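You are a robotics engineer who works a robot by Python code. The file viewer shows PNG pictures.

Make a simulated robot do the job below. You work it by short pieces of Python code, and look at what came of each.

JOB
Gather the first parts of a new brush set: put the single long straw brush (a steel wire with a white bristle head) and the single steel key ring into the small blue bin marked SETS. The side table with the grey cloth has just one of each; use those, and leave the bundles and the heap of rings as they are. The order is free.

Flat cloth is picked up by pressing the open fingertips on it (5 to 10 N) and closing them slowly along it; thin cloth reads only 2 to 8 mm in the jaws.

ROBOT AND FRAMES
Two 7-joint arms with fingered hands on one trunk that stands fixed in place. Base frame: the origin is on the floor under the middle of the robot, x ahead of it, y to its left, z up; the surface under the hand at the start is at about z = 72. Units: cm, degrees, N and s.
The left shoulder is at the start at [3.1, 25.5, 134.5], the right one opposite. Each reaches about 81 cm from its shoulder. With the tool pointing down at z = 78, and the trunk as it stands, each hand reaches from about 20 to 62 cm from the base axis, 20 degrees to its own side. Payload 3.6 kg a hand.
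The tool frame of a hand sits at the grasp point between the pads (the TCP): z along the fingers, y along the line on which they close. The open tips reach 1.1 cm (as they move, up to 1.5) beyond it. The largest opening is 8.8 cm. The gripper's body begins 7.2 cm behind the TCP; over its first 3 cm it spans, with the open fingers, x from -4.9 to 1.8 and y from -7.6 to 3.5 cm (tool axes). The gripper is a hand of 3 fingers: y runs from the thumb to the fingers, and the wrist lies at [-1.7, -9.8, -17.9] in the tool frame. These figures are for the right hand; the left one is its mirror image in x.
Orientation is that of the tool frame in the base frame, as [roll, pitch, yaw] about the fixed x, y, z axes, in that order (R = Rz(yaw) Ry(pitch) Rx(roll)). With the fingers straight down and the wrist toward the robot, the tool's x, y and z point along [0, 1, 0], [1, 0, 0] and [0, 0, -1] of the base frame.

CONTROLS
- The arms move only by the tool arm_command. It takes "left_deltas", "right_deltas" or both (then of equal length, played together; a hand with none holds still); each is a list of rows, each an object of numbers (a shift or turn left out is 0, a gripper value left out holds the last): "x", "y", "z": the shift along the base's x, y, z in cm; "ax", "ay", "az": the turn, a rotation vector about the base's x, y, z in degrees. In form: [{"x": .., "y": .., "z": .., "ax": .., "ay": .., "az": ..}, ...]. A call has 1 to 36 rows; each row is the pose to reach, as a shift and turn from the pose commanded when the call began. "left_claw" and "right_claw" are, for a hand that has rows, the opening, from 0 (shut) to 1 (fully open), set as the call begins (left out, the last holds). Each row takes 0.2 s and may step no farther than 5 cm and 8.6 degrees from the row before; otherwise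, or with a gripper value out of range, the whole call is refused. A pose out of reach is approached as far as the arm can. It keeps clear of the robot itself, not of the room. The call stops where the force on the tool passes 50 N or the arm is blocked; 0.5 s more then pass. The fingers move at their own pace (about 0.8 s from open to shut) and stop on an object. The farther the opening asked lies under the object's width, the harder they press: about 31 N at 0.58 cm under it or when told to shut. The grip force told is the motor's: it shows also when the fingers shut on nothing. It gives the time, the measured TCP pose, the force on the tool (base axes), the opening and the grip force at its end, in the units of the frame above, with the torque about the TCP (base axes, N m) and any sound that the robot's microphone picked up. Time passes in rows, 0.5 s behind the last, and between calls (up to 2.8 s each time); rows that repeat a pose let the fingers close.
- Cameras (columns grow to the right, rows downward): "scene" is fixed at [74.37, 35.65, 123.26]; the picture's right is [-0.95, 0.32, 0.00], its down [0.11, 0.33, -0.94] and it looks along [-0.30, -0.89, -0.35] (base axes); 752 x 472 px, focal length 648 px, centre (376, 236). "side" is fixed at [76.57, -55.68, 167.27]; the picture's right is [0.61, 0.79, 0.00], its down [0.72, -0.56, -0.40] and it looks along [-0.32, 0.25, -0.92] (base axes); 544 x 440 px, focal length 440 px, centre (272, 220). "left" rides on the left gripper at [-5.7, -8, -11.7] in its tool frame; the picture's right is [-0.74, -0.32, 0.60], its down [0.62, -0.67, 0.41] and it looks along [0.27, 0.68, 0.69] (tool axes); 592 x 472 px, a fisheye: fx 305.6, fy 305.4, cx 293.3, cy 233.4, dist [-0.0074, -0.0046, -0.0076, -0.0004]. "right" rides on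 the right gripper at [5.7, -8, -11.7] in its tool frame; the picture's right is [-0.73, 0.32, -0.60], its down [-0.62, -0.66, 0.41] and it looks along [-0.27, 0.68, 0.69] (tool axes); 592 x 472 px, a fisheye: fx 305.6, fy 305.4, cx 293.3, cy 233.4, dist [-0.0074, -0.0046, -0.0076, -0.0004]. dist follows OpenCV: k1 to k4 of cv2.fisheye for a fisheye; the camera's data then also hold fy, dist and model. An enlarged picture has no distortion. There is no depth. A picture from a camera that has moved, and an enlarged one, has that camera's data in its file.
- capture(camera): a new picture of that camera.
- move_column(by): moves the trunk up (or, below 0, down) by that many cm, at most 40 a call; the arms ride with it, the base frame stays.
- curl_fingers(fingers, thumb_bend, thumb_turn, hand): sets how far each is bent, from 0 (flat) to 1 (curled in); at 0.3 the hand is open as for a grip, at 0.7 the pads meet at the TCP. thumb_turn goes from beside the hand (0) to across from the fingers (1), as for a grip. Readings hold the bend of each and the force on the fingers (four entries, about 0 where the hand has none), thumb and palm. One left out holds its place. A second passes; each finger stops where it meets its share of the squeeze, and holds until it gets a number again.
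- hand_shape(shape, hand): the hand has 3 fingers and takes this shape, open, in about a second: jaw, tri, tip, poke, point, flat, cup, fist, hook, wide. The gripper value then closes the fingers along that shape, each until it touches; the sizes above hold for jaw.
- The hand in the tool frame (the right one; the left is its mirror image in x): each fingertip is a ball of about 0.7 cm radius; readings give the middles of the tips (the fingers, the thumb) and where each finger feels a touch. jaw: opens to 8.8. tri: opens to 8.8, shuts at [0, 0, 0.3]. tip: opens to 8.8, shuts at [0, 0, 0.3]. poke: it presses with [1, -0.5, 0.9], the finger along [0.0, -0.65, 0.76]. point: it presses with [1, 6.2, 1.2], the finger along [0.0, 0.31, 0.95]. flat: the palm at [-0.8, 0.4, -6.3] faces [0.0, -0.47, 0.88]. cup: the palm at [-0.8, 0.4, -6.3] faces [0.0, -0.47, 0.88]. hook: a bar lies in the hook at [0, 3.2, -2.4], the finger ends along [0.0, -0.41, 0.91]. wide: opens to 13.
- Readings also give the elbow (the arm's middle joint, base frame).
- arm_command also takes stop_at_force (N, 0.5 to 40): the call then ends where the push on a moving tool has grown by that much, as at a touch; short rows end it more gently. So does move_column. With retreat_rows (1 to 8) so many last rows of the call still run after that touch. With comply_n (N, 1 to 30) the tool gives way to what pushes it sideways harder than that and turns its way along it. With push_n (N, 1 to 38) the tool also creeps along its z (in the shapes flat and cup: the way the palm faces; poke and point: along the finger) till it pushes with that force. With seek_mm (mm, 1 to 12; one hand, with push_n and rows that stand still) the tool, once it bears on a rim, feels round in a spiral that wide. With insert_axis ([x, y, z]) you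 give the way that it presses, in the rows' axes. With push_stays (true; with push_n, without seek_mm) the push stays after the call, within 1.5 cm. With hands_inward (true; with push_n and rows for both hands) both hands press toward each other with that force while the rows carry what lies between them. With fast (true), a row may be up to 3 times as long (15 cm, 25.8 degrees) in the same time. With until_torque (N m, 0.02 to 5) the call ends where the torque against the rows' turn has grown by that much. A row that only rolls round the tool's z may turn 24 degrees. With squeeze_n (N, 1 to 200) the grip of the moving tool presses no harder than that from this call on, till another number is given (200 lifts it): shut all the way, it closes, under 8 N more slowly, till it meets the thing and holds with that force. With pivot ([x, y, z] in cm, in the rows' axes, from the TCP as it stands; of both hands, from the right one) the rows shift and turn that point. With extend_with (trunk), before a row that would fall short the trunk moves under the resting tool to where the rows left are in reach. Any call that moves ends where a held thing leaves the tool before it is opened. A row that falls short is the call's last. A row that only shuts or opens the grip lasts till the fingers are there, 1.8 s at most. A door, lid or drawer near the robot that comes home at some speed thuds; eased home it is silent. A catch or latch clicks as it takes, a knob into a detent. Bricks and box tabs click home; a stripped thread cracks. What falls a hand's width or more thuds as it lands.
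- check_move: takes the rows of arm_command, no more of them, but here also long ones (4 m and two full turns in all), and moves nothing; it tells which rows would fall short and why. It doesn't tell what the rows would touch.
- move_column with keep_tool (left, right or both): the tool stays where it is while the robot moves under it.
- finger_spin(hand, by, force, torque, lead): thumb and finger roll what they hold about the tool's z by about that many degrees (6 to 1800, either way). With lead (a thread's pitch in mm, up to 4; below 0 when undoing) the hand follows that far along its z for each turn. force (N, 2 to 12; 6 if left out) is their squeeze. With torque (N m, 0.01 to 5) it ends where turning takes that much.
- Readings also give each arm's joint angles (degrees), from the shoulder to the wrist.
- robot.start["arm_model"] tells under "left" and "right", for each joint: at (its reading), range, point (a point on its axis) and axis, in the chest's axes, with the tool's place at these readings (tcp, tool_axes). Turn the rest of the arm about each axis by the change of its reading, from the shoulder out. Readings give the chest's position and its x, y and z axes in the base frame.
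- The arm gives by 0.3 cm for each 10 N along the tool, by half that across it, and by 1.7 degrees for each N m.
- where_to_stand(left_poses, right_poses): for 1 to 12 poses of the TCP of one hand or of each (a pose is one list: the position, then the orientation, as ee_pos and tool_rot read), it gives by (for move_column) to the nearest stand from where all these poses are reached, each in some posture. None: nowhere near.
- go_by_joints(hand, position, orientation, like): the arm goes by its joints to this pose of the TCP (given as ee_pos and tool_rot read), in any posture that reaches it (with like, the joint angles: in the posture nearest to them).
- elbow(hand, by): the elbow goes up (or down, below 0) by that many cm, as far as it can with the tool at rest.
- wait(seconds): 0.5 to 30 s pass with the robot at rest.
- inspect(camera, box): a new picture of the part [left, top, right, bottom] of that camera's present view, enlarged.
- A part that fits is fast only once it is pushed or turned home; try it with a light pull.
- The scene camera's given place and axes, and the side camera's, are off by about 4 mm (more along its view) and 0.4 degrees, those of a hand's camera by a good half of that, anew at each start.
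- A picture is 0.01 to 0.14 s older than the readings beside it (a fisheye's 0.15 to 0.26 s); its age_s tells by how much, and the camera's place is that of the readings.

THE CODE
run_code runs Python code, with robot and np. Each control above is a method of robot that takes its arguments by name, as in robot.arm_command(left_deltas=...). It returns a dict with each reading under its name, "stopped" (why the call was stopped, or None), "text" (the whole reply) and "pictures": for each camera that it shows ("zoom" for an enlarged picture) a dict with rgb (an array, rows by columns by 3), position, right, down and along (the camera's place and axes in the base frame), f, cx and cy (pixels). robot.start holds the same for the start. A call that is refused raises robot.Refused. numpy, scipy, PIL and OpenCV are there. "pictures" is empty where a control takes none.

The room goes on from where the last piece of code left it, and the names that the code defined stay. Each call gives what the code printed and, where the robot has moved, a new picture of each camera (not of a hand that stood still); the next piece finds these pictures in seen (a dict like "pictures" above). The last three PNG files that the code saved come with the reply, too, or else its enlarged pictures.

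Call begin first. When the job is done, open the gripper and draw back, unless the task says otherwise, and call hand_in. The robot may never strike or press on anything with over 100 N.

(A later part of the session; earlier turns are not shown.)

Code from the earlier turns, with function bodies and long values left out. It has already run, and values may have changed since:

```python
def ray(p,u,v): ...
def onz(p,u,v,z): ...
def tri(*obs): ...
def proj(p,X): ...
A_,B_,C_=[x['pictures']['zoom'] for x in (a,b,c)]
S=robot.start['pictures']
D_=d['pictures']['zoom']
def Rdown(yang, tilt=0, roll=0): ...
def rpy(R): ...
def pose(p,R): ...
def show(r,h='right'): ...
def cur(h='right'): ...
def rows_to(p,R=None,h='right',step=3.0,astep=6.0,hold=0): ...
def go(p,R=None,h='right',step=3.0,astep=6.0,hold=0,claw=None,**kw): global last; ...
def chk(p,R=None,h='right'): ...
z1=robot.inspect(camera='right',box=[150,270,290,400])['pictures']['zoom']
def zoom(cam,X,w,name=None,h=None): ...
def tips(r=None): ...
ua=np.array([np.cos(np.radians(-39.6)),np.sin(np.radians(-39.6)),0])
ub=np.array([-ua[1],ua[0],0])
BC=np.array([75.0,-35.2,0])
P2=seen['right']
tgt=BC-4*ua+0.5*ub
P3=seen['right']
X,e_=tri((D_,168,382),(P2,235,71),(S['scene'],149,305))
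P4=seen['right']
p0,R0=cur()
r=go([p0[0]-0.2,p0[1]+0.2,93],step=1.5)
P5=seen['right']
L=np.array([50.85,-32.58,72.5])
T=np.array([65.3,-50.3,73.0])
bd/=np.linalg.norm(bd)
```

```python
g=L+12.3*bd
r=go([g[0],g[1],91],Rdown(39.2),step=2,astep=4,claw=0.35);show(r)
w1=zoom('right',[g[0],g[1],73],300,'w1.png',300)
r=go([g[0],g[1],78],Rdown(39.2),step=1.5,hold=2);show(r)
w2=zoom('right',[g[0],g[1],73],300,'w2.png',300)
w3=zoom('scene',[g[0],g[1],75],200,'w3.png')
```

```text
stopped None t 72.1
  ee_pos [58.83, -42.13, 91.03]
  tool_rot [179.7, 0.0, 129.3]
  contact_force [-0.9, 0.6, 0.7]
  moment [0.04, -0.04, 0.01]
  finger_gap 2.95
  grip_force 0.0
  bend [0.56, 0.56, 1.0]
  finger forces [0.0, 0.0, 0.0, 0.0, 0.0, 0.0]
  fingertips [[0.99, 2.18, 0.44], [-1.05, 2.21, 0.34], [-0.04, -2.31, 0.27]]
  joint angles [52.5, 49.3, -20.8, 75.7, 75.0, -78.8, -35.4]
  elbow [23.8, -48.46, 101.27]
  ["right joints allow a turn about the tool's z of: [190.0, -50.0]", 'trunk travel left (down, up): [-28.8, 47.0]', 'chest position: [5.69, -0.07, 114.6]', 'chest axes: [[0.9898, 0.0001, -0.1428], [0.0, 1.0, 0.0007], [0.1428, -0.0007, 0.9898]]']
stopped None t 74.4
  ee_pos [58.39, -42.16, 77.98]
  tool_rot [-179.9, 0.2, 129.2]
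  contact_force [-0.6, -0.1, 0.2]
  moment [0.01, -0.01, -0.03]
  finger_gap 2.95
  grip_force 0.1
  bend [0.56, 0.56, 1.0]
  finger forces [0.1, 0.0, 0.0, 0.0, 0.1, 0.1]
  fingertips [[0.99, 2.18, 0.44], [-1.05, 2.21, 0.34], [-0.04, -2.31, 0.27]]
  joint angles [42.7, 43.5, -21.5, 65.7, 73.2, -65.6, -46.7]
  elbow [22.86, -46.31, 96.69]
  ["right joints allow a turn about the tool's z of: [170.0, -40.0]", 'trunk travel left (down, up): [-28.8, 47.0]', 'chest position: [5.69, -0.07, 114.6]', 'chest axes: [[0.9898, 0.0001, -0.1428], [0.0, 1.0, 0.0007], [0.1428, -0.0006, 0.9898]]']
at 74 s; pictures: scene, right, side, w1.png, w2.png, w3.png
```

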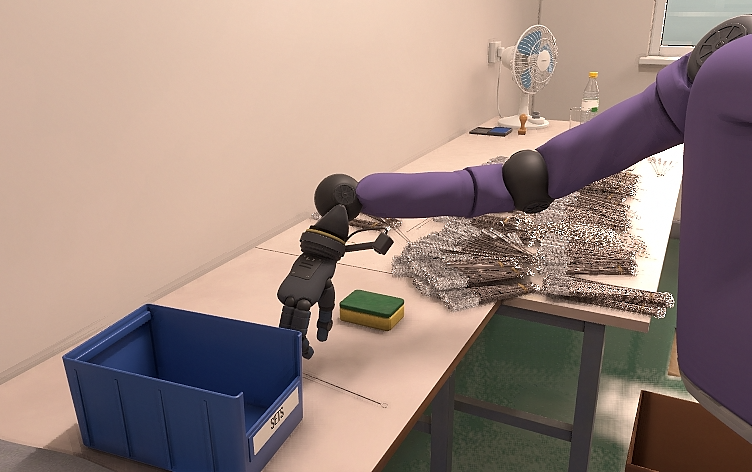

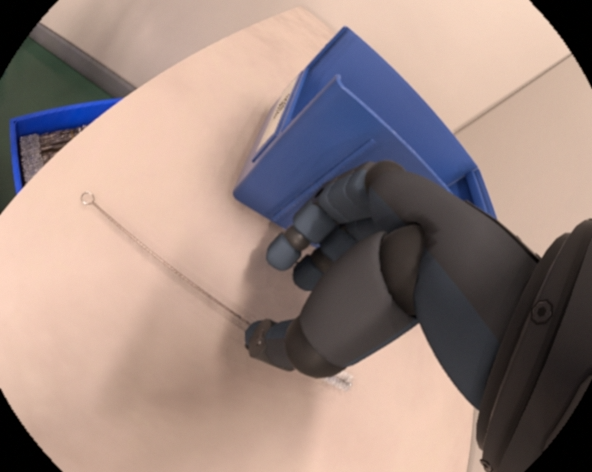

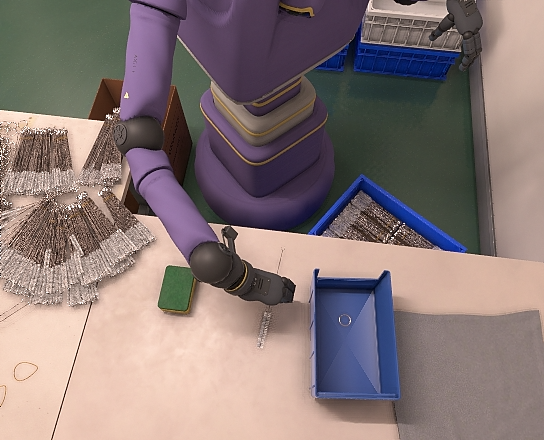

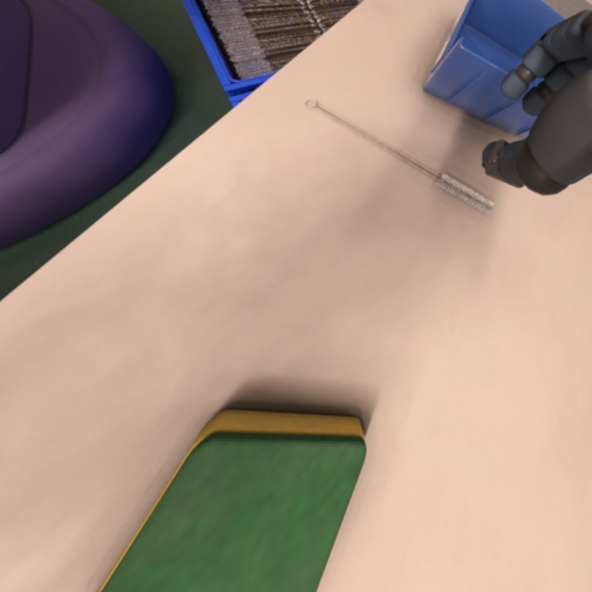

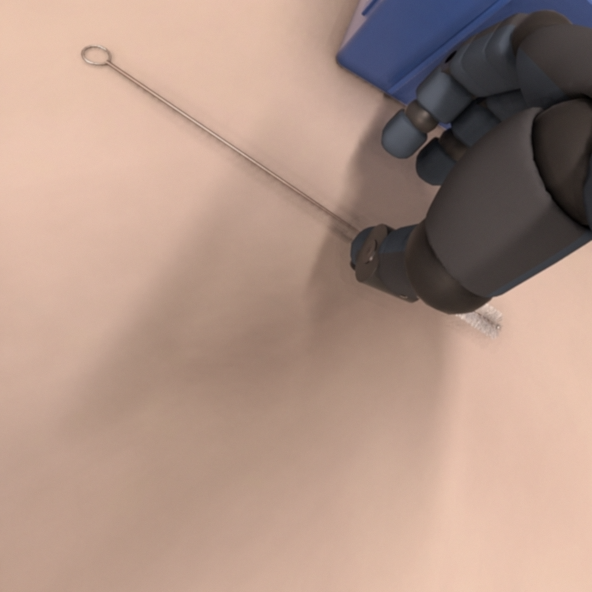

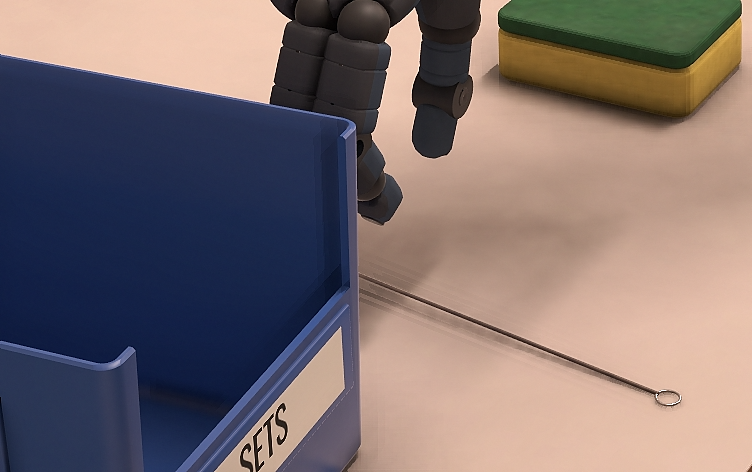

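```python
Lp=tri((w1,311.5,103.5),(w2,96,55.5),(w3,668,397.5));Tp=tri((w1,492,208),(w2,498,326),(z1,*proj(z1,[65.3,-50.3,73])))
print(Lp,tri((w1,311.5,103.5),(w2,96,55.5)),tri((w1,492,208),(w2,498,326)),tri((w1,492,208),(w2,498,326),(A_,361,366),(P2,190,202)))
p0,R0=cur()
for z in (72.1,72.4): print(z,'loop',onz(w2,96,55.5,z).round(2),((onz(w2,96,55.5,z)-p0)@R0).round(2))
for z in (72.6,72.9): print(z,'wire',onz(w2,356,228,z).round(2),((onz(w2,356,228,z)-p0)@R0).round(2))
for z in (72.8,73.1): print(z,'tip',onz(w2,498,326,z).round(2),((onz(w2,498,326,z)-p0)@R0).round(2),'head',((onz(w1,440,178,z)-p0)@R0).round(2))
```

```text
(array([ 50.46, -32.89,  72.44]), [0.06, 0.11, 0.07]) (array([ 50.45, -33.11,  72.93]), [0.06, 0.06]) (array([ 65.09, -50.24,  72.77]), [0.0, 0.0]) (array([ 65.33, -50.21,  72.57]), [0.15, 0.12, 0.06, 0.28])
72.1 loop [ 50.6  -32.66  72.1 ] [12.3  -0.02  5.84]
72.4 loop [ 50.57 -32.83  72.4 ] [12.19 -0.15  5.54]
72.6 wire [ 58.88 -42.62  72.6 ] [-0.65  0.1   5.38]
72.9 wire [ 58.7  -42.63  72.9 ] [-0.54 -0.05  5.08]
72.8 tip [ 65.06 -50.22  72.8 ] [-10.44   0.08   5.22] head [-2.81 -0.1   5.19]
73.1 tip [ 64.77 -50.09  73.1 ] [-10.16  -0.06   4.92] head [-2.73 -0.17  4.89]
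at 74 s; pictures: none, as the robot has not moved
```

```python
last=r=robot.arm_command(right_deltas=[{'z':-1.0*i} for i in range(1,4)]+[{'z':-3.6}]*2,right_claw=0.2);show(r)
last=r=robot.arm_command(right_deltas=[{'z':-0.07*i} for i in range(1,26)],stop_at_force=2.0);show(r)
w4=zoom('right',cur()[0],170,'w2.png',170)
w5=zoom('side',cur()[0],100,'w3.png')
```

```text
stopped None t 75.9
  ee_pos [58.51, -42.27, 74.34]
  tool_rot [-179.9, 0.2, 129.2]
  contact_force [-1.9, -0.6, 0.7]
  moment [-0.02, 0.0, 0.01]
  finger_gap 1.62
  grip_force 0.1
  bend [0.62, 0.63, 1.0]
  finger forces [0.0, 0.0, 0.0, 0.0, 0.1, 0.0]
  fingertips [[0.99, 1.58, 0.41], [-1.0, 1.54, 0.37], [0.02, -1.67, 0.29]]
  joint angles [42.3, 40.7, -21.7, 59.5, 73.3, -62.4, -52.0]
  elbow [23.3, -44.93, 95.53]
  ["right joints allow a turn about the tool's z of: [160.0, -30.0]", 'trunk travel left (down, up): [-28.8, 47.0]', 'chest position: [5.69, -0.06, 114.6]', 'chest axes: [[0.9898, 0.0001, -0.1428], [0.0, 1.0, 0.0006], [0.1428, -0.0006, 0.9898]]']
stopped stopped in row 20 (right hand): the force on the tool changed by as much as was asked; the commanded pose now lies on the row's line, as far along as the tool got t 80.3
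  ee_pos [58.69, -42.18, 73.25]
  tool_rot [-179.9, 0.2, 129.2]
  contact_force [0.1, -0.4, -0.4]
  moment [-0.03, 0.02, -0.03]
  finger_gap 1.75
  grip_force 0.0
  bend [0.62, 0.62, 1.0]
  finger forces [0.1, 0.0, 0.1, 0.0, 0.0, 0.0]
  fingertips [[0.98, 1.57, 0.3], [-1.08, 1.51, 0.29], [0.02, -1.72, 0.21]]
  joint angles [42.5, 39.5, -21.8, 57.0, 73.3, -61.4, -53.9]
  elbow [23.47, -44.62, 95.5]
  ["right joints allow a turn about the tool's z of: [160.0, -20.0]", 'trunk travel left (down, up): [-28.8, 46.9]', 'chest position: [5.69, -0.06, 114.6]', 'chest axes: [[0.9897, 0.0001, -0.1428], [0.0, 1.0, 0.0006], [0.1428, -0.0006, 0.9897]]', "stopped in row 20 (right hand): the force on the tool changed by as much as was asked; the commanded pose now lies on the row's line, as far along as the tool got"]
at 80 s; pictures: scene, right, side, w2.png, w3.png
```

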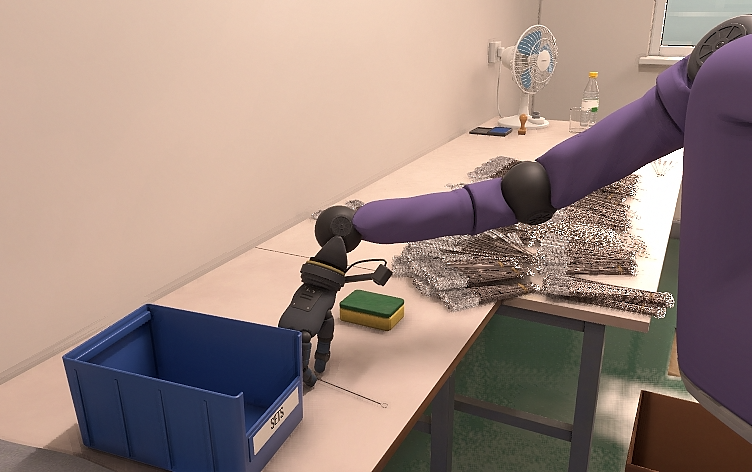

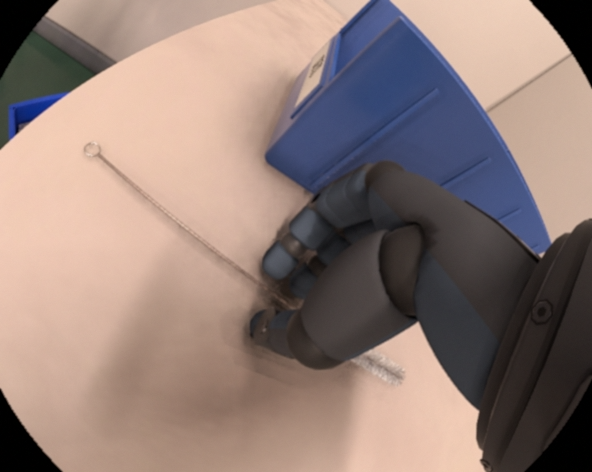

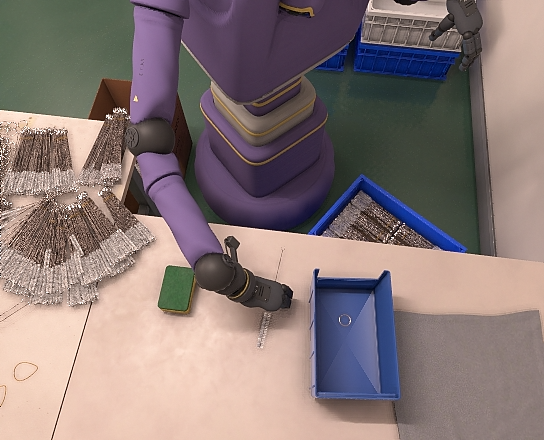

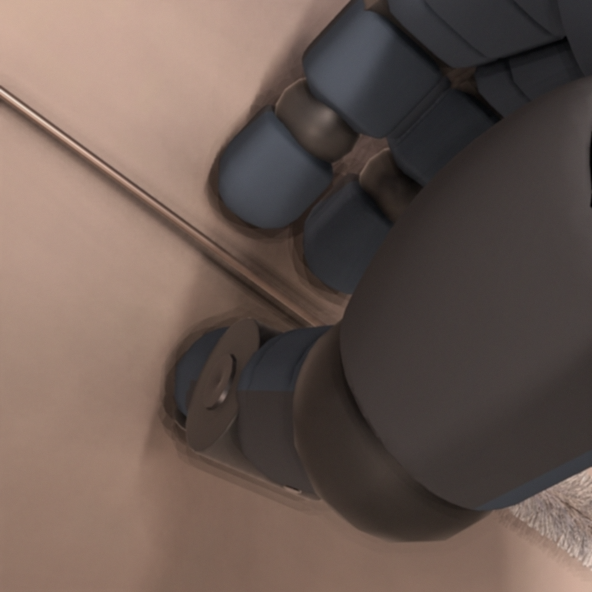

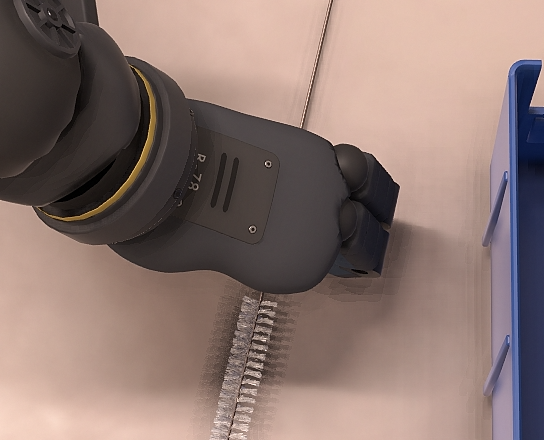

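```python
last=r=robot.arm_command(right_deltas=[{}]*8,right_claw=0.0,squeeze_n=7);show(r)
w4=zoom('right',cur()[0],170,'w1.png',170)
last=r=robot.arm_command(right_deltas=[{'z':0.25*i} for i in range(1,11)]+[{'z':2.5}]*2);show(r)
w4=zoom('right',cur()[0],170,'w2.png',170)
w5=zoom('scene',cur()[0]+[-3,3,0],160,'w3.png')
```

```text
stopped None t 82.7
  ee_pos [58.62, -42.09, 73.31]
  tool_rot [-179.9, 0.2, 129.2]
  contact_force [-0.3, 0.8, 2.3]
  moment [-0.03, 0.01, -0.03]
  finger_gap 0.03
  grip_force 5.3
  bend [0.72, 0.7, 1.0]
  finger forces [0.1, 2.2, 0.1, 0.1, 4.2, 0.0]
  fingertips [[0.99, 0.39, 0.28], [-1.0, 0.23, 0.29], [0.0, -0.66, 0.09]]
  joint angles [42.5, 39.6, -21.8, 57.1, 73.3, -61.4, -53.8]
  elbow [23.47, -44.62, 95.5]
  ["right joints allow a turn about the tool's z of: [160.0, -20.0]", 'trunk travel left (down, up): [-28.8, 46.9]', 'chest position: [5.67, -0.04, 114.6]', 'chest axes: [[0.9898, 0.0001, -0.1426], [0.0, 1.0, 0.0004], [0.1426, -0.0004, 0.9898]]']
stopped None t 85.2
  ee_pos [58.5, -42.08, 75.66]
  tool_rot [-179.8, 0.1, 129.2]
  contact_force [-0.3, -0.2, 0.3]
  moment [0.01, -0.01, -0.01]
  finger_gap 0.03
  grip_force 6.8
  bend [0.72, 0.7, 1.0]
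  finger forces [0.0, 0.0, 0.0, 0.0, 0.0, 0.1]
  fingertips [[1.09, 0.17, 0.4], [-1.0, 0.23, 0.29], [-0.04, -0.46, 0.2]]
  joint angles [42.5, 41.6, -21.5, 61.7, 73.0, -63.9, -50.0]
  elbow [23.13, -45.15, 96.07]
  ["right joints allow a turn about the tool's z of: [160.0, -30.0]", 'trunk travel left (down, up): [-28.8, 46.9]', 'chest position: [5.69, -0.06, 114.6]', 'chest axes: [[0.9897, 0.0001, -0.1428], [0.0, 1.0, 0.0006], [0.1428, -0.0006, 0.9897]]']
at 86 s; pictures: scene, right, side, w1.png, w2.png, w3.png
```

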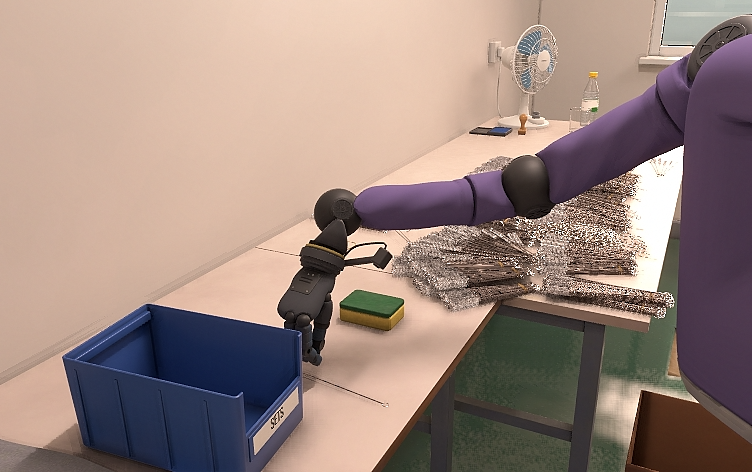

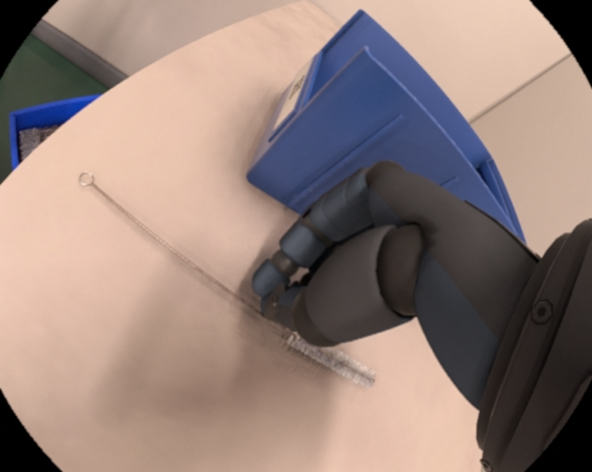

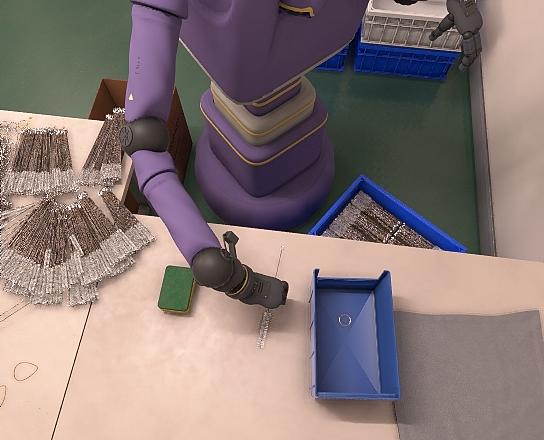

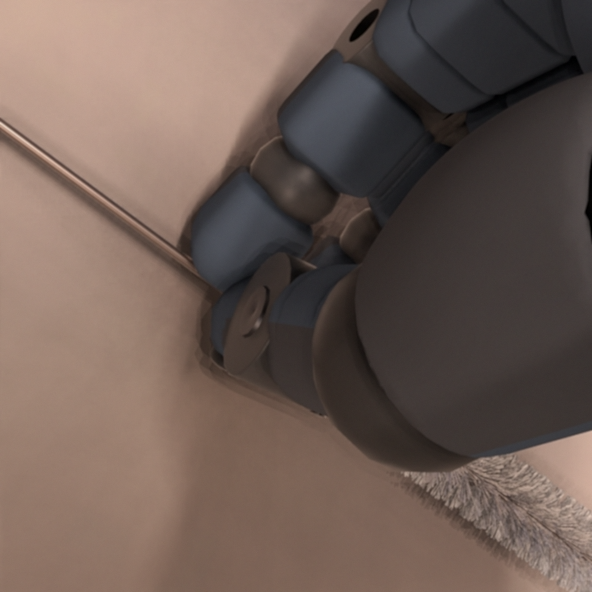

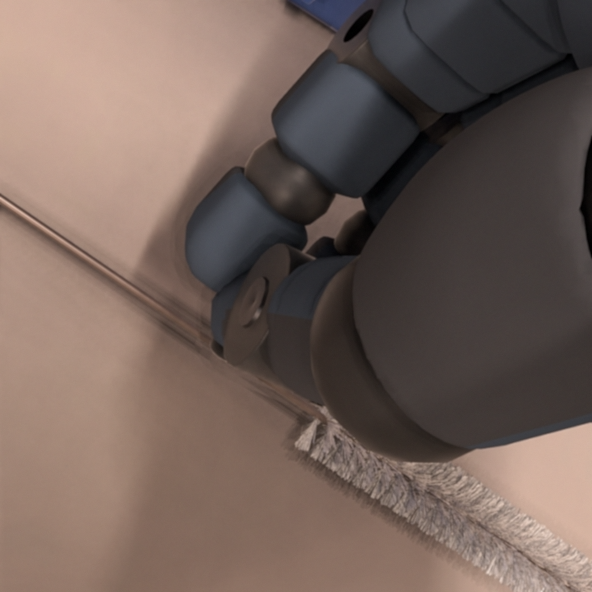

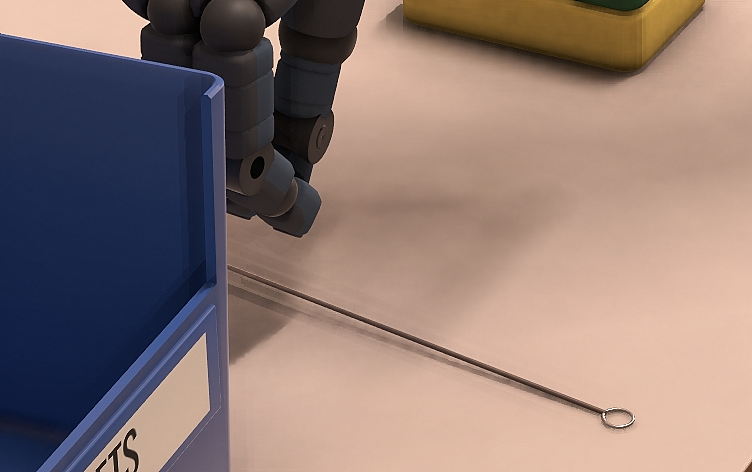

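```python
p0,R0=cur();Q=seen['right']
lo=onz(Q,86.5,180,72.3);ti=onz(Q,373,379,72.85);hs=onz(Q,289,338,72.85);print(lo,hs,ti,np.linalg.norm(ti-lo),np.linalg.norm(hs-lo))
bd=ti-lo;bd[2]=0;bd/=np.linalg.norm(bd);hd=np.degrees(np.arctan2(bd[1],bd[0]));print(hd)
g=lo+17.3*bd;print(g)
r=go([g[0],g[1],76],Rdown(hd+90),step=1.0,claw=0.4,hold=2);show(r)
r=go([g[0],g[1],74.0],Rdown(hd+90),step=0.5,hold=2);show(r)
w4=zoom('right',cur()[0],170,'w2.png',170)
w5=zoom('side',cur()[0],100,'w3.png')
```

```text
[ 50.46147215 -33.04877694  72.3       ] [ 59.60060548 -44.52944901  72.85      ] [ 65.15976    -50.13445474  72.85      ] 22.54467901278512 14.684416541704076
-49.29559317151316
[ 61.74378328 -46.16363323  72.3       ]
stopped None t 89.6
  ee_pos [61.93, -46.29, 75.87]
  tool_rot [-179.7, -0.4, 130.7]
  contact_force [-0.5, 0.2, 0.2]
  moment [-0.01, -0.04, 0.0]
  finger_gap 3.33
  grip_force 0.1
  bend [0.54, 0.55, 1.0]
  finger forces [0.0, 0.1, 0.0, 0.1, 0.0, 0.0]
  fingertips [[1.01, 2.53, 0.36], [-1.04, 2.57, 0.4], [-0.03, -2.59, 0.28]]
  joint angles [59.6, 35.4, -22.4, 30.9, 74.5, -66.7, -70.3]
  elbow [29.42, -42.55, 100.13]
  ["right joints allow a turn about the tool's z of: [140.0, 0.0]", 'trunk travel left (down, up): [-28.8, 46.9]', 'chest position: [5.72, -0.06, 114.6]', 'chest axes: [[0.9897, 0.0001, -0.143], [0.0, 1.0, 0.0006], [0.143, -0.0006, 0.9897]]']
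stopped None t 91.6
  ee_pos [61.6, -46.11, 74.16]
  tool_rot [180.0, -0.1, 130.8]
  contact_force [0.5, -0.4, -0.7]
  moment [0.0, 0.04, -0.01]
  finger_gap 3.33
  grip_force 0.0
  bend [0.54, 0.55, 1.0]
  finger forces [0.0, 0.1, 0.0, 0.0, 0.1, 0.0]
  fingertips [[1.01, 2.53, 0.36], [-1.04, 2.57, 0.4], [-0.03, -2.59, 0.28]]
  joint angles [59.2, 34.1, -21.8, 27.7, 74.8, -64.7, -73.5]
  elbow [29.57, -41.9, 99.77]
  ["right joints allow a turn about the tool's z of: [140.0, 0.0]", 'trunk travel left (down, up): [-28.8, 46.9]', 'chest position: [5.71, -0.07, 114.6]', 'chest axes: [[0.9897, 0.0001, -0.1429], [0.0, 1.0, 0.0007], [0.1429, -0.0007, 0.9897]]']
at 92 s; pictures: scene, right, side, w2.png, w3.png
```

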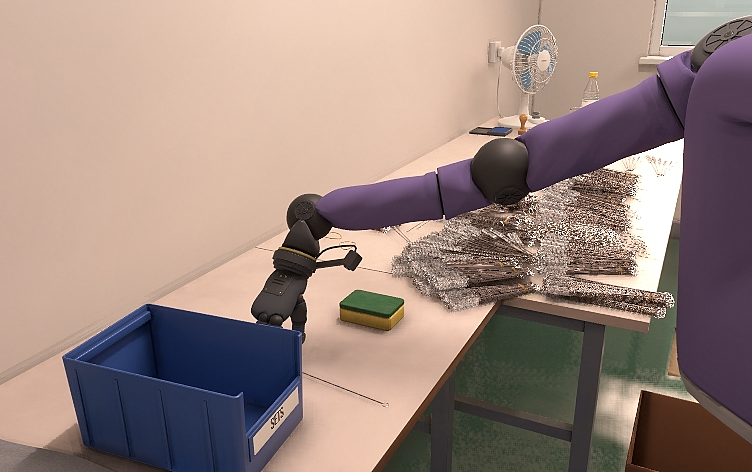

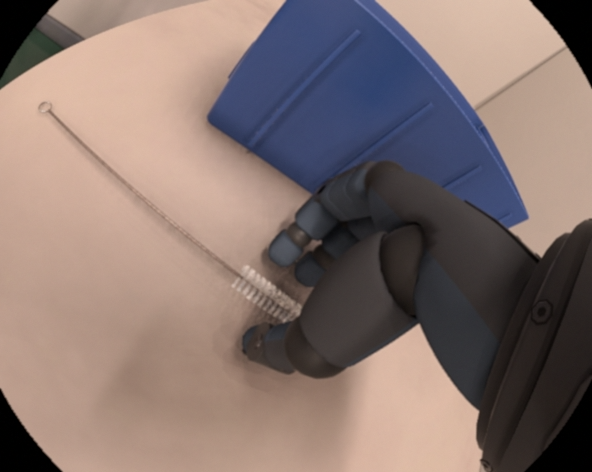

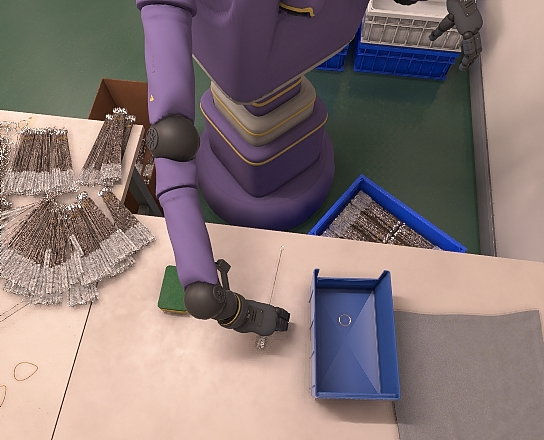

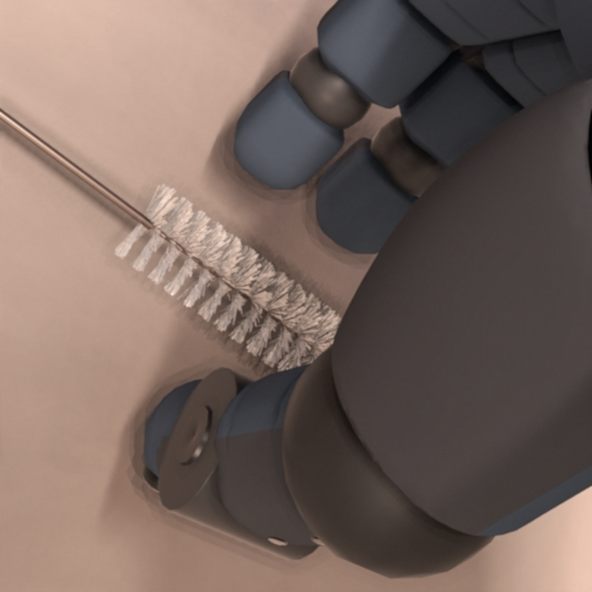

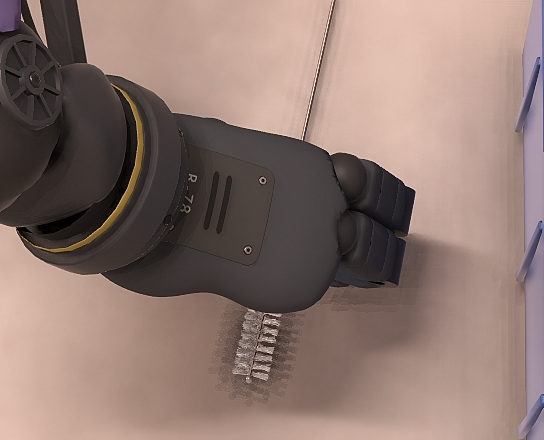

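```python
p0,R0=cur()
print('head start in tool',((onz(w4,150,225,72.85)-p0)@R0).round(2),((onz(w4,300,335,72.85)-p0)@R0).round(2))
last=r=robot.arm_command(right_deltas=[{'z':-0.07*i} for i in range(1,18)],stop_at_force=2.0);show(r)
last=r=robot.arm_command(right_deltas=[{}]*8,right_claw=0.0,squeeze_n=5);show(r)
w4=zoom('right',cur()[0],170,'w1.png',170)
last=r=robot.arm_command(right_deltas=[{'z':0.25*i} for i in range(1,11)]+[{'z':2.5}]*2);show(r)
w4=zoom('right',cur()[0],170,'w2.png',170)
w5=zoom('scene',cur()[0]+[-6,6,0],160,'w3.png')
```

```text
head start in tool [ 2.14 -0.12  1.31] [-1.11 -0.09  1.31]
stopped stopped in row 17 (right hand): the force on the tool changed by as much as was asked; the commanded pose now lies on the row's line, as far along as the tool got t 95.4
  ee_pos [61.74, -46.12, 73.15]
  tool_rot [-179.9, -0.1, 130.8]
  contact_force [0.2, 0.9, 0.9]
  moment [0.03, -0.03, -0.02]
  finger_gap 3.51
  grip_force 0.1
  bend [0.54, 0.54, 1.0]
  finger forces [0.6, 0.4, 0.1, 0.1, 0.0, 0.1]
  fingertips [[1.01, 2.53, 0.36], [-1.0, 2.49, 0.28], [0.03, -2.55, 0.12]]
  joint angles [62.3, 32.0, -21.6, 19.9, 74.8, -63.3, -78.4]
  elbow [30.9, -40.7, 100.91]
  ["right joints allow a turn about the tool's z of: [140.0, 0.0]", 'trunk travel left (down, up): [-28.8, 46.9]', 'chest position: [5.71, -0.05, 114.6]', 'chest axes: [[0.9897, 0.0001, -0.1429], [0.0, 1.0, 0.0005], [0.1429, -0.0005, 0.9897]]', "stopped in row 17 (right hand): the force on the tool changed by as much as was asked; the commanded pose now lies on the row's line, as far along as the tool got"]
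stopped None t 97.3
  ee_pos [61.83, -46.01, 73.2]
  tool_rot [180.0, -0.1, 130.8]
  contact_force [0.8, -1.1, -0.1]
  moment [0.04, -0.02, 0.03]
  finger_gap 0.54
  grip_force 5.2
  bend [0.68, 0.66, 1.0]
  finger forces [2.5, 2.8, 0.0, 0.1, 5.2, 0.1]
  fingertips [[0.97, 0.84, 0.43], [-1.04, 0.89, 0.45], [-0.04, -1.26, 0.28]]
  joint angles [61.4, 32.3, -21.6, 21.5, 74.8, -63.4, -77.4]
  elbow [30.68, -41.21, 100.64]
  ["right joints allow a turn about the tool's z of: [140.0, 0.0]", 'trunk travel left (down, up): [-28.8, 46.9]', 'chest position: [5.71, -0.06, 114.6]', 'chest axes: [[0.9897, 0.0001, -0.143], [0.0, 1.0, 0.0006], [0.143, -0.0006, 0.9897]]']
stopped None t 99.8
  ee_pos [61.69, -46.13, 75.74]
  tool_rot [-179.9, -0.1, 130.8]
  contact_force [-0.1, -1.2, 0.0]
  moment [0.01, 0.0, -0.02]
  finger_gap 0.53
  grip_force 5.2
  bend [0.68, 0.66, 1.0]
  finger forces [2.9, 2.3, 0.0, 0.0, 5.0, 0.0]
  fingertips [[0.97, 0.84, 0.43], [-1.04, 0.89, 0.45], [0.13, -1.31, 0.3]]
  joint angles [57.4, 35.9, -21.5, 34.3, 74.0, -66.4, -68.8]
  elbow [28.79, -42.71, 99.48]
  ["right joints allow a turn about the tool's z of: [140.0, 0.0]", 'trunk travel left (down, up): [-28.8, 46.9]', 'chest position: [5.71, -0.06, 114.6]', 'chest axes: [[0.9897, 0.0001, -0.143], [0.0, 1.0, 0.0006], [0.143, -0.0006, 0.9897]]']
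at 100 s; pictures: scene, right, side, w1.png, w2.png, w3.png
```

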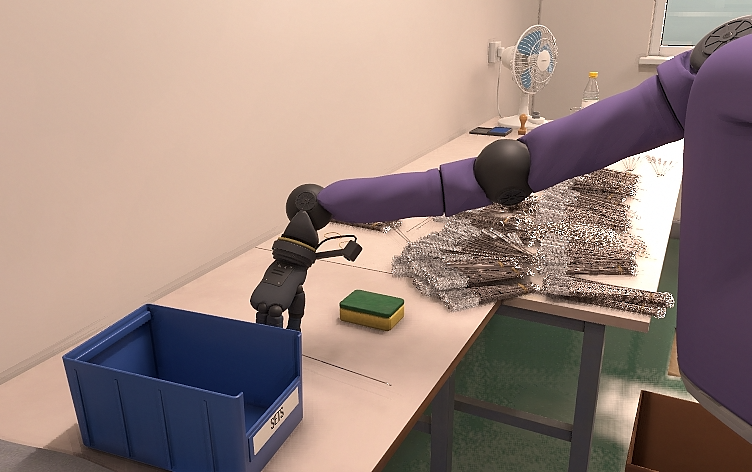

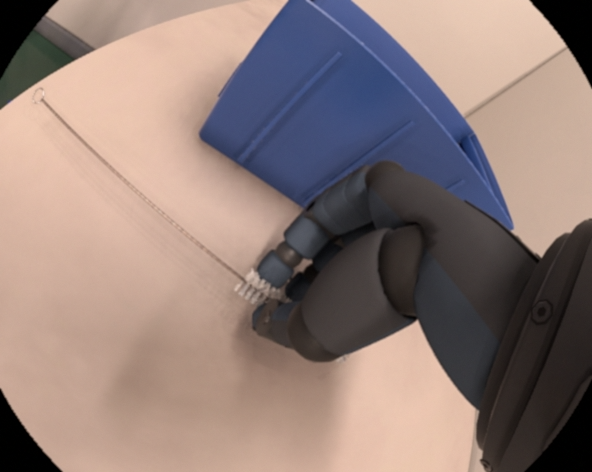

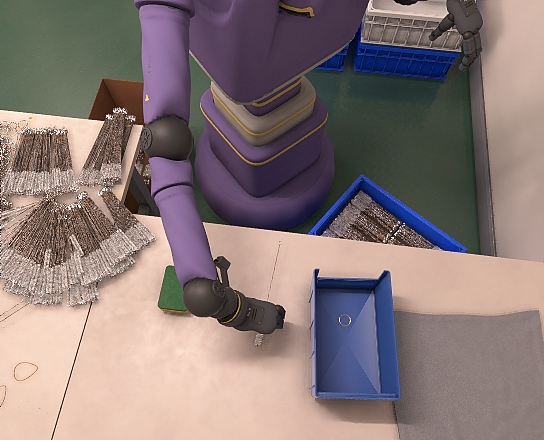

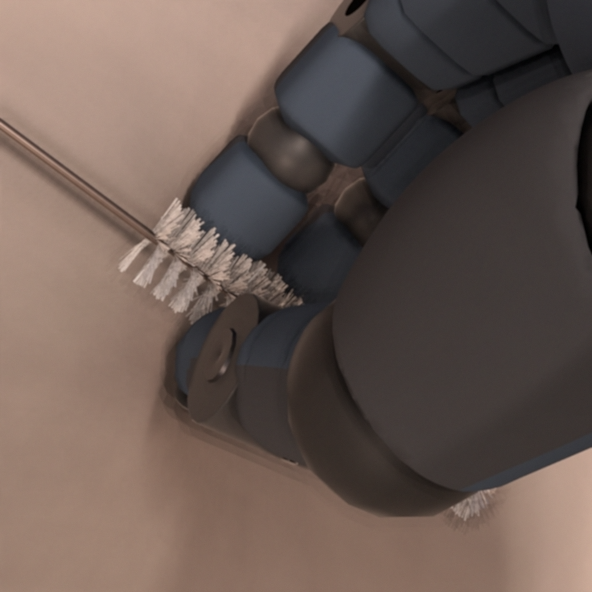

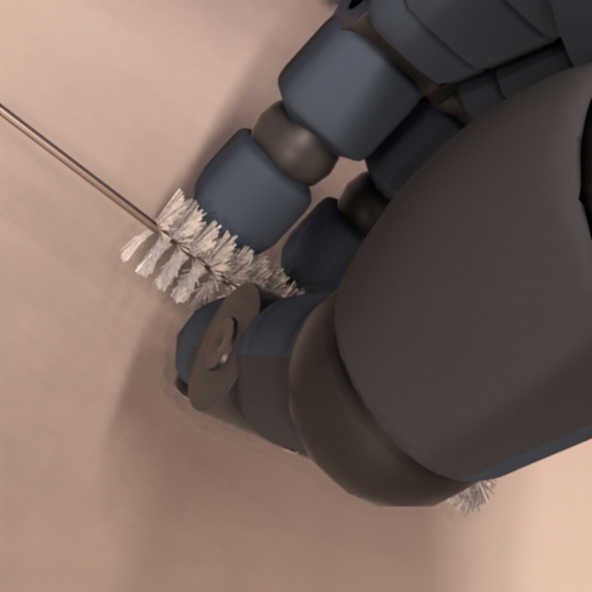

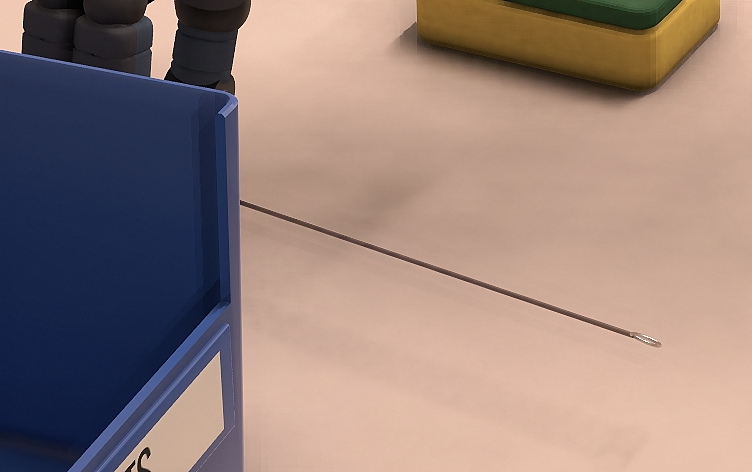

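```python
p0,R0=cur()
print('loop',tri((seen['right'],39.5,96),(w5,646,339)), (tri((seen['right'],39.5,96),(w5,646,339))[0]-p0)@R0)
r=go([60.5,-45,90],step=1.0);show(r)
chk([50,25,88],h='left')
r=go([50,25,88],h='left');show(r,'left')
last=r=robot.move_column(by=-15,keep_tool='right');show(r);show(r,'left')
```

```text
loop (array([ 49.9 , -33.28,  75.32]), [0.17, 0.17]) [17.4304558 -0.52773    0.4513443]
stopped None t 103.8
  ee_pos [60.55, -44.92, 90.06]
  tool_rot [180.0, -0.1, 130.8]
  contact_force [0.3, 0.5, 0.4]
  moment [0.02, -0.01, -0.02]
  finger_gap 0.54
  grip_force 4.8
  bend [0.69, 0.66, 1.0]
  finger forces [2.6, 2.4, 0.1, 0.0, 5.1, 0.0]
  fingertips [[1.0, 0.9, 0.31], [-1.03, 0.88, 0.29], [-0.02, -1.49, 0.33]]
  joint angles [57.2, 45.8, -19.7, 63.2, 73.4, -80.8, -45.7]
  elbow [26.12, -47.12, 101.76]
  ["right joints allow a turn about the tool's z of: [130.0, -30.0]", 'trunk travel left (down, up): [-28.8, 46.9]', 'chest position: [5.71, -0.07, 114.6]', 'chest axes: [[0.9897, 0.0001, -0.1429], [0.0, 1.0, 0.0007], [0.1429, -0.0007, 0.9897]]']
every row is in reach
left fingertips at the last pose, as now bent (base frame): [[55.1, 24.0, 87.7], [55.1, 26.0, 87.7], [44.9, 25.0, 87.9]]
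stopped None t 105.0
  ee_pos [49.91, 24.97, 87.76]
  tool_rot [-179.7, -0.1, 89.9]
  contact_force [0.6, -0.7, -0.2]
  moment [-0.03, 0.03, 0.03]
  finger_gap 8.76
  grip_force 0.0
  bend [0.3, 0.3, 0.97]
  finger forces [0.1, 0.1, 0.1, 0.0, 0.1, 0.1]
  fingertips [[-0.95, 5.07, 0.3], [0.99, 5.1, 0.22], [-0.02, -5.18, 0.14]]
  joint angles [26.7, 20.3, -10.5, 123.6, 15.7, -100.7, 19.8]
  elbow [19.71, 35.9, 87.43]
  ["left joints allow a turn about the tool's z of: [220.0, -60.0]", 'trunk travel left (down, up): [-28.8, 46.9]', 'chest position: [5.74, -0.06, 114.6]', 'chest axes: [[0.9897, 0.0001, -0.1432], [0.0, 1.0, 0.0006], [0.1432, -0.0006, 0.9897]]']
stopped None t 108.5
  ee_pos [60.55, -44.94, 90.09]
  tool_rot [179.8, 0.5, 130.8]
  contact_force [-0.4, -1.0, 1.3]
  moment [-0.02, 0.0, -0.03]
  finger_gap 0.63
  grip_force 5.5
  bend [0.7, 0.66, 1.0]
  finger forces [2.7, 2.6, 0.1, 0.1, 5.4, 0.0]
  fingertips [[0.96, 0.82, 0.29], [-0.95, 0.89, 0.3], [-0.02, -1.49, 0.33]]
  joint angles [73.7, 55.3, -15.4, 81.0, 80.0, -97.4, -30.2]
  elbow [30.31, -50.77, 91.54]
  ['trunk travel left (down, up): [-13.8, 61.9]', 'chest position: [11.65, 0.02, 99.6]', 'chest axes: [[0.9547, 0.0002, -0.2976], [0.0, 1.0, 0.0007], [0.2976, -0.0007, 0.9547]]']
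stopped None t 108.5
  ee_pos [49.94, 24.92, 72.88]
  tool_rot [-179.8, -0.1, 89.9]
  contact_force [1.0, -0.1, 0.3]
  moment [-0.03, 0.01, 0.0]
  finger_gap 8.76
  grip_force 0.0
  bend [0.3, 0.3, 0.97]
  finger forces [0.0, 0.0, 0.0, 0.0, 0.1, 0.0]
  fingertips [[-0.95, 5.07, 0.3], [0.99, 5.1, 0.22], [-0.02, -5.18, 0.14]]
  joint angles [27.7, 22.2, -8.6, 136.3, 16.0, -105.1, 22.4]
  elbow [21.36, 37.03, 71.26]
  ['trunk travel left (down, up): [-13.8, 61.9]', 'chest position: [11.65, 0.02, 99.6]', 'chest axes: [[0.9547, 0.0002, -0.2976], [0.0, 1.0, 0.0007], [0.2976, -0.0007, 0.9547]]']
at 108 s; pictures: scene, right, left, side
```

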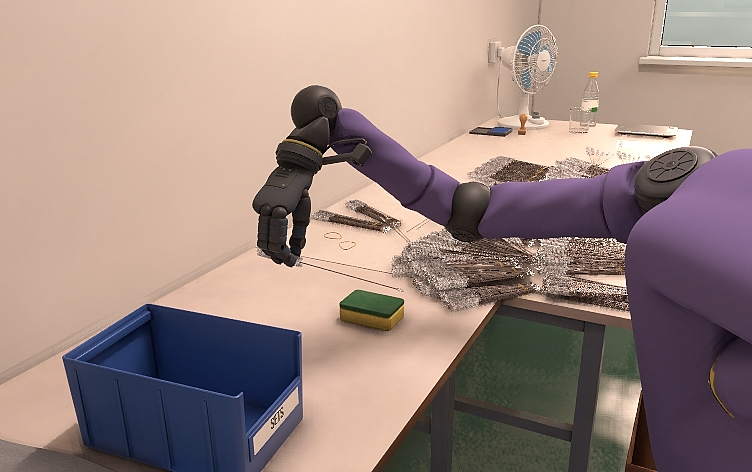

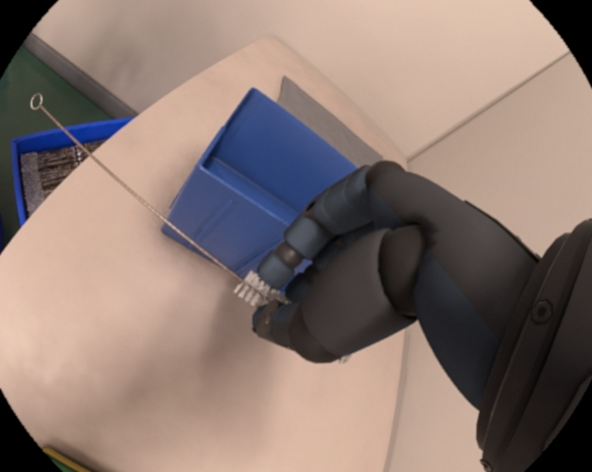

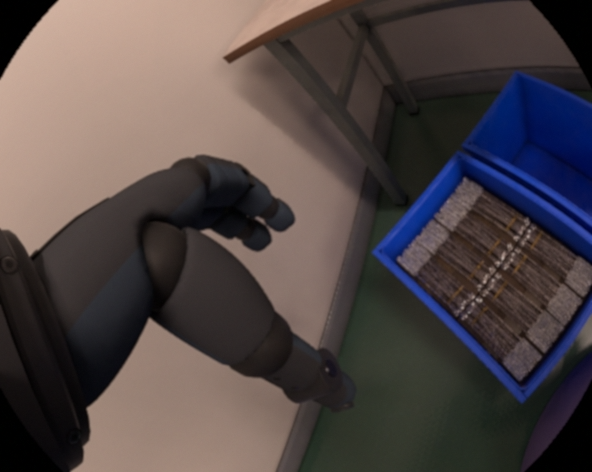

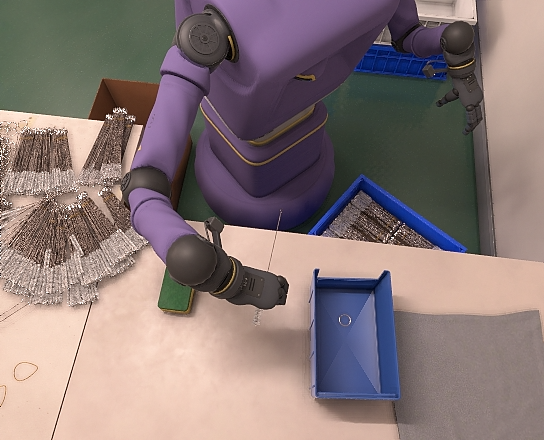

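```python
def bc(X): X=np.array(X,float);return np.array([(X-BC)@ua,(X-BC)@ub,X[2]]).round(2)
def cb(a,b,z): return BC+a*ua+b*ub+np.array([0,0,z])
X,e_=tri((P4,272,121),(P5,193,211));print('BL floor',bc(X),e_)
X,e_=tri((P4,253,312),(P5,170,341),(seen['side'],345,320));print('ring',bc(X),e_)
for n,uv in dict(BR=(270,275),FR=(197,425),FL=(89,356)).items(): print(n,bc(onz(P5,*uv,72.4)))
for n,uv in dict(FL=(322,104),FR=(176,100),BL=(337,368)).items(): print('side',n,bc(onz(D_,*uv,72.4)))
p0,R0=cur()
X,e_=tri((seen['right'],36.5,101.5),(seen['scene'],402,290),(seen['side'],281,211));print('loop',(X-p0)@R0,e_)
LOOP=np.array([17.95,-0.55,0.7]);TIP=np.array([-5.5,-0.1,0.45])
def place(hdb,pitch,la,lb,lz):
    R=Rdown(-39.6+hdb+90,roll=-pitch)
    p=cb(la,lb,lz)-R@LOOP
    return p,R
for pitch in (8,14,20):
    p,R=place(-26,pitch,-10.0,5.0,73.0)
    print(pitch,'tcp',bc(p),'tip',bc(p+R@TIP),'cam',bc(p+R@[5.7,-8,-11.7]),'wrist',(p+R@[-1.7,-9.8,-17.9]).round(1),bc(p+R@[-1.7,-9.8,-17.9]))
    chk(p,R);chk(p+[0,0,12],R)
```

```text
BL floor [-12.2    5.77  86.72] [0.0, 0.0]
ring [-5.58  1.27 70.57] [2.12, 3.04, 1.17]
BR [-1.82  0.56 72.4 ]
FR [-11.46   0.35  72.4 ]
FL [-11.55   6.16  72.4 ]
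side FL [-10.96   6.95  72.4 ]
side FR [-10.93  -5.43  72.4 ]
side BL [ 9.94  6.8  72.4 ]
loop [17.35534312 -0.51101769  0.8067999 ] [0.06, 0.38, 0.39]
8 tcp [ 6.13 -2.26 76.19] tip [11.04 -4.76 76.51] cam [-3.91 -6.26 86.98] wrist [ 69.  -44.2  94.2] [  1.11 -10.71  94.15]
every row is in reach
right fingertips at the last pose, as now bent (base frame): [[78.6, -39.7, 75.7], [79.5, -41.5, 76.0], [77.1, -41.5, 75.8]]
every row is in reach
right fingertips at the last pose, as now bent (base frame): [[78.6, -39.7, 87.7], [79.5, -41.5, 88.0], [77.1, -41.5, 87.8]]
14 tcp [ 5.74 -2.07 78.02] tip [10.59 -4.54 78.92] cam [-5.28 -5.59 88.  ] wrist [ 68.1 -42.1  95.8] [-0.96 -9.7  95.8 ]
every row is in reach
right fingertips at the last pose, as now bent (base frame): [[78.5, -39.3, 77.4], [79.3, -41.1, 77.9], [76.9, -41.1, 77.7]]
every row is in reach
right fingertips at the last pose, as now bent (base frame): [[78.5, -39.3, 89.4], [79.3, -41.1, 89.9], [76.9, -41.1, 89.7]]
20 tcp [ 5.19 -1.79 79.8 ] tip [ 9.93 -4.22 81.26] cam [-6.73 -4.88 88.84] wrist [ 67.1 -39.8  97.2] [-3.18 -8.62 97.2 ]
every row is in reach
right fingertips at the last pose, as now bent (base frame): [[78.3, -38.8, 79.1], [79.0, -40.6, 79.8], [76.6, -40.6, 79.5]]
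every row is in reach
right fingertips at the last pose, as now bent (base frame): [[78.3, -38.8, 91.1], [79.0, -40.6, 91.8], [76.6, -40.6, 91.5]]
at 108 s; pictures: scene, side
```

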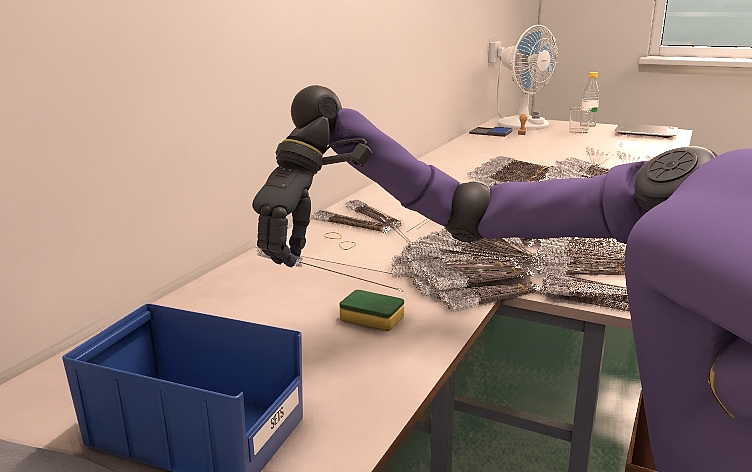

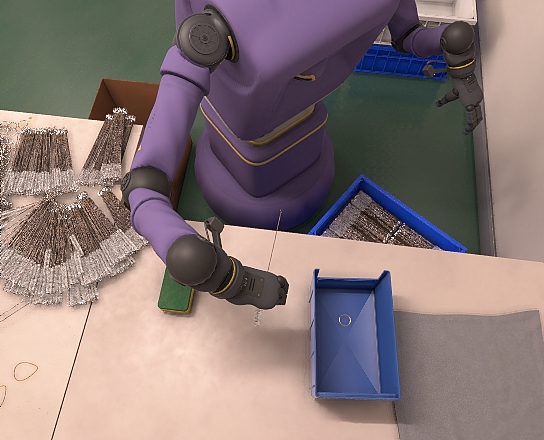

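```python
X,e_=tri((P4,272,121),(P3,200,214));print('BL floor',bc(X),e_)
X,e_=tri((P4,253,312),(seen['side'],345,320));print('ring',bc(X),e_)
for n,uv in dict(BL=(200,214),FR=(204,432),FL=(93,360)).items(): print(n,bc(onz(P3,*uv,72.4)))
for n,uv in dict(BL=(272,121),Bmid=(330,177),FR=(303,455),FL=(78,343),Lmid=(165,232)).items(): print('P4',n,bc(onz(P4,*uv,72.4)))
print('ledge',[bc(onz(D_,*uv,83)) for uv in [(176,368),(376,372)]])
print('lip',[bc(onz(D_,*uv,79)) for uv in [(176,72),(333,75),(176,78),(330,82)]])
print('flange',[bc(onz(D_,*uv,84.5)) for uv in [(179,51),(347,55)]])
import os;print(sorted(os.listdir('.')))
```

```text
BL floor [10.8   6.98 72.37] [0.03, 0.03]
ring [-4.33  0.32 72.03] [0.02, 0.02]
BL [10.77  7.02 72.4 ]
FR [-10.92  -6.68  72.4 ]
FL [-10.93   6.53  72.4 ]
P4 BL [10.75  6.95 72.4 ]
P4 Bmid [10.58 -0.21 72.4 ]
P4 FR [-10.57  -6.15  72.4 ]
P4 FL [-11.4    6.87  72.4 ]
P4 Lmid [-4.09  6.87 72.4 ]
ledge [array([10.76, -6.7 , 83.  ]), array([10.6 ,  7.05, 83.  ])]
lip [array([-11.47,  -6.05,  79.  ]), array([-11.59,   6.47,  79.  ]), array([-10.97,  -6.06,  79.  ]), array([-11.01,   6.19,  79.  ])]
flange [array([-11.51,  -6.35,  84.5 ]), array([-11.57,   6.3 ,  84.5 ])]
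['.link', '.mark', '.new', '.shown', 'h1.png', 'h2.png', 'now.json', 'pics', 'printed.txt', 'w1.png', 'w2.png', 'w3.png', 'z1.png', 'z2.png', 'z3.png']
at 108 s; pictures: none, as the robot has not moved
```

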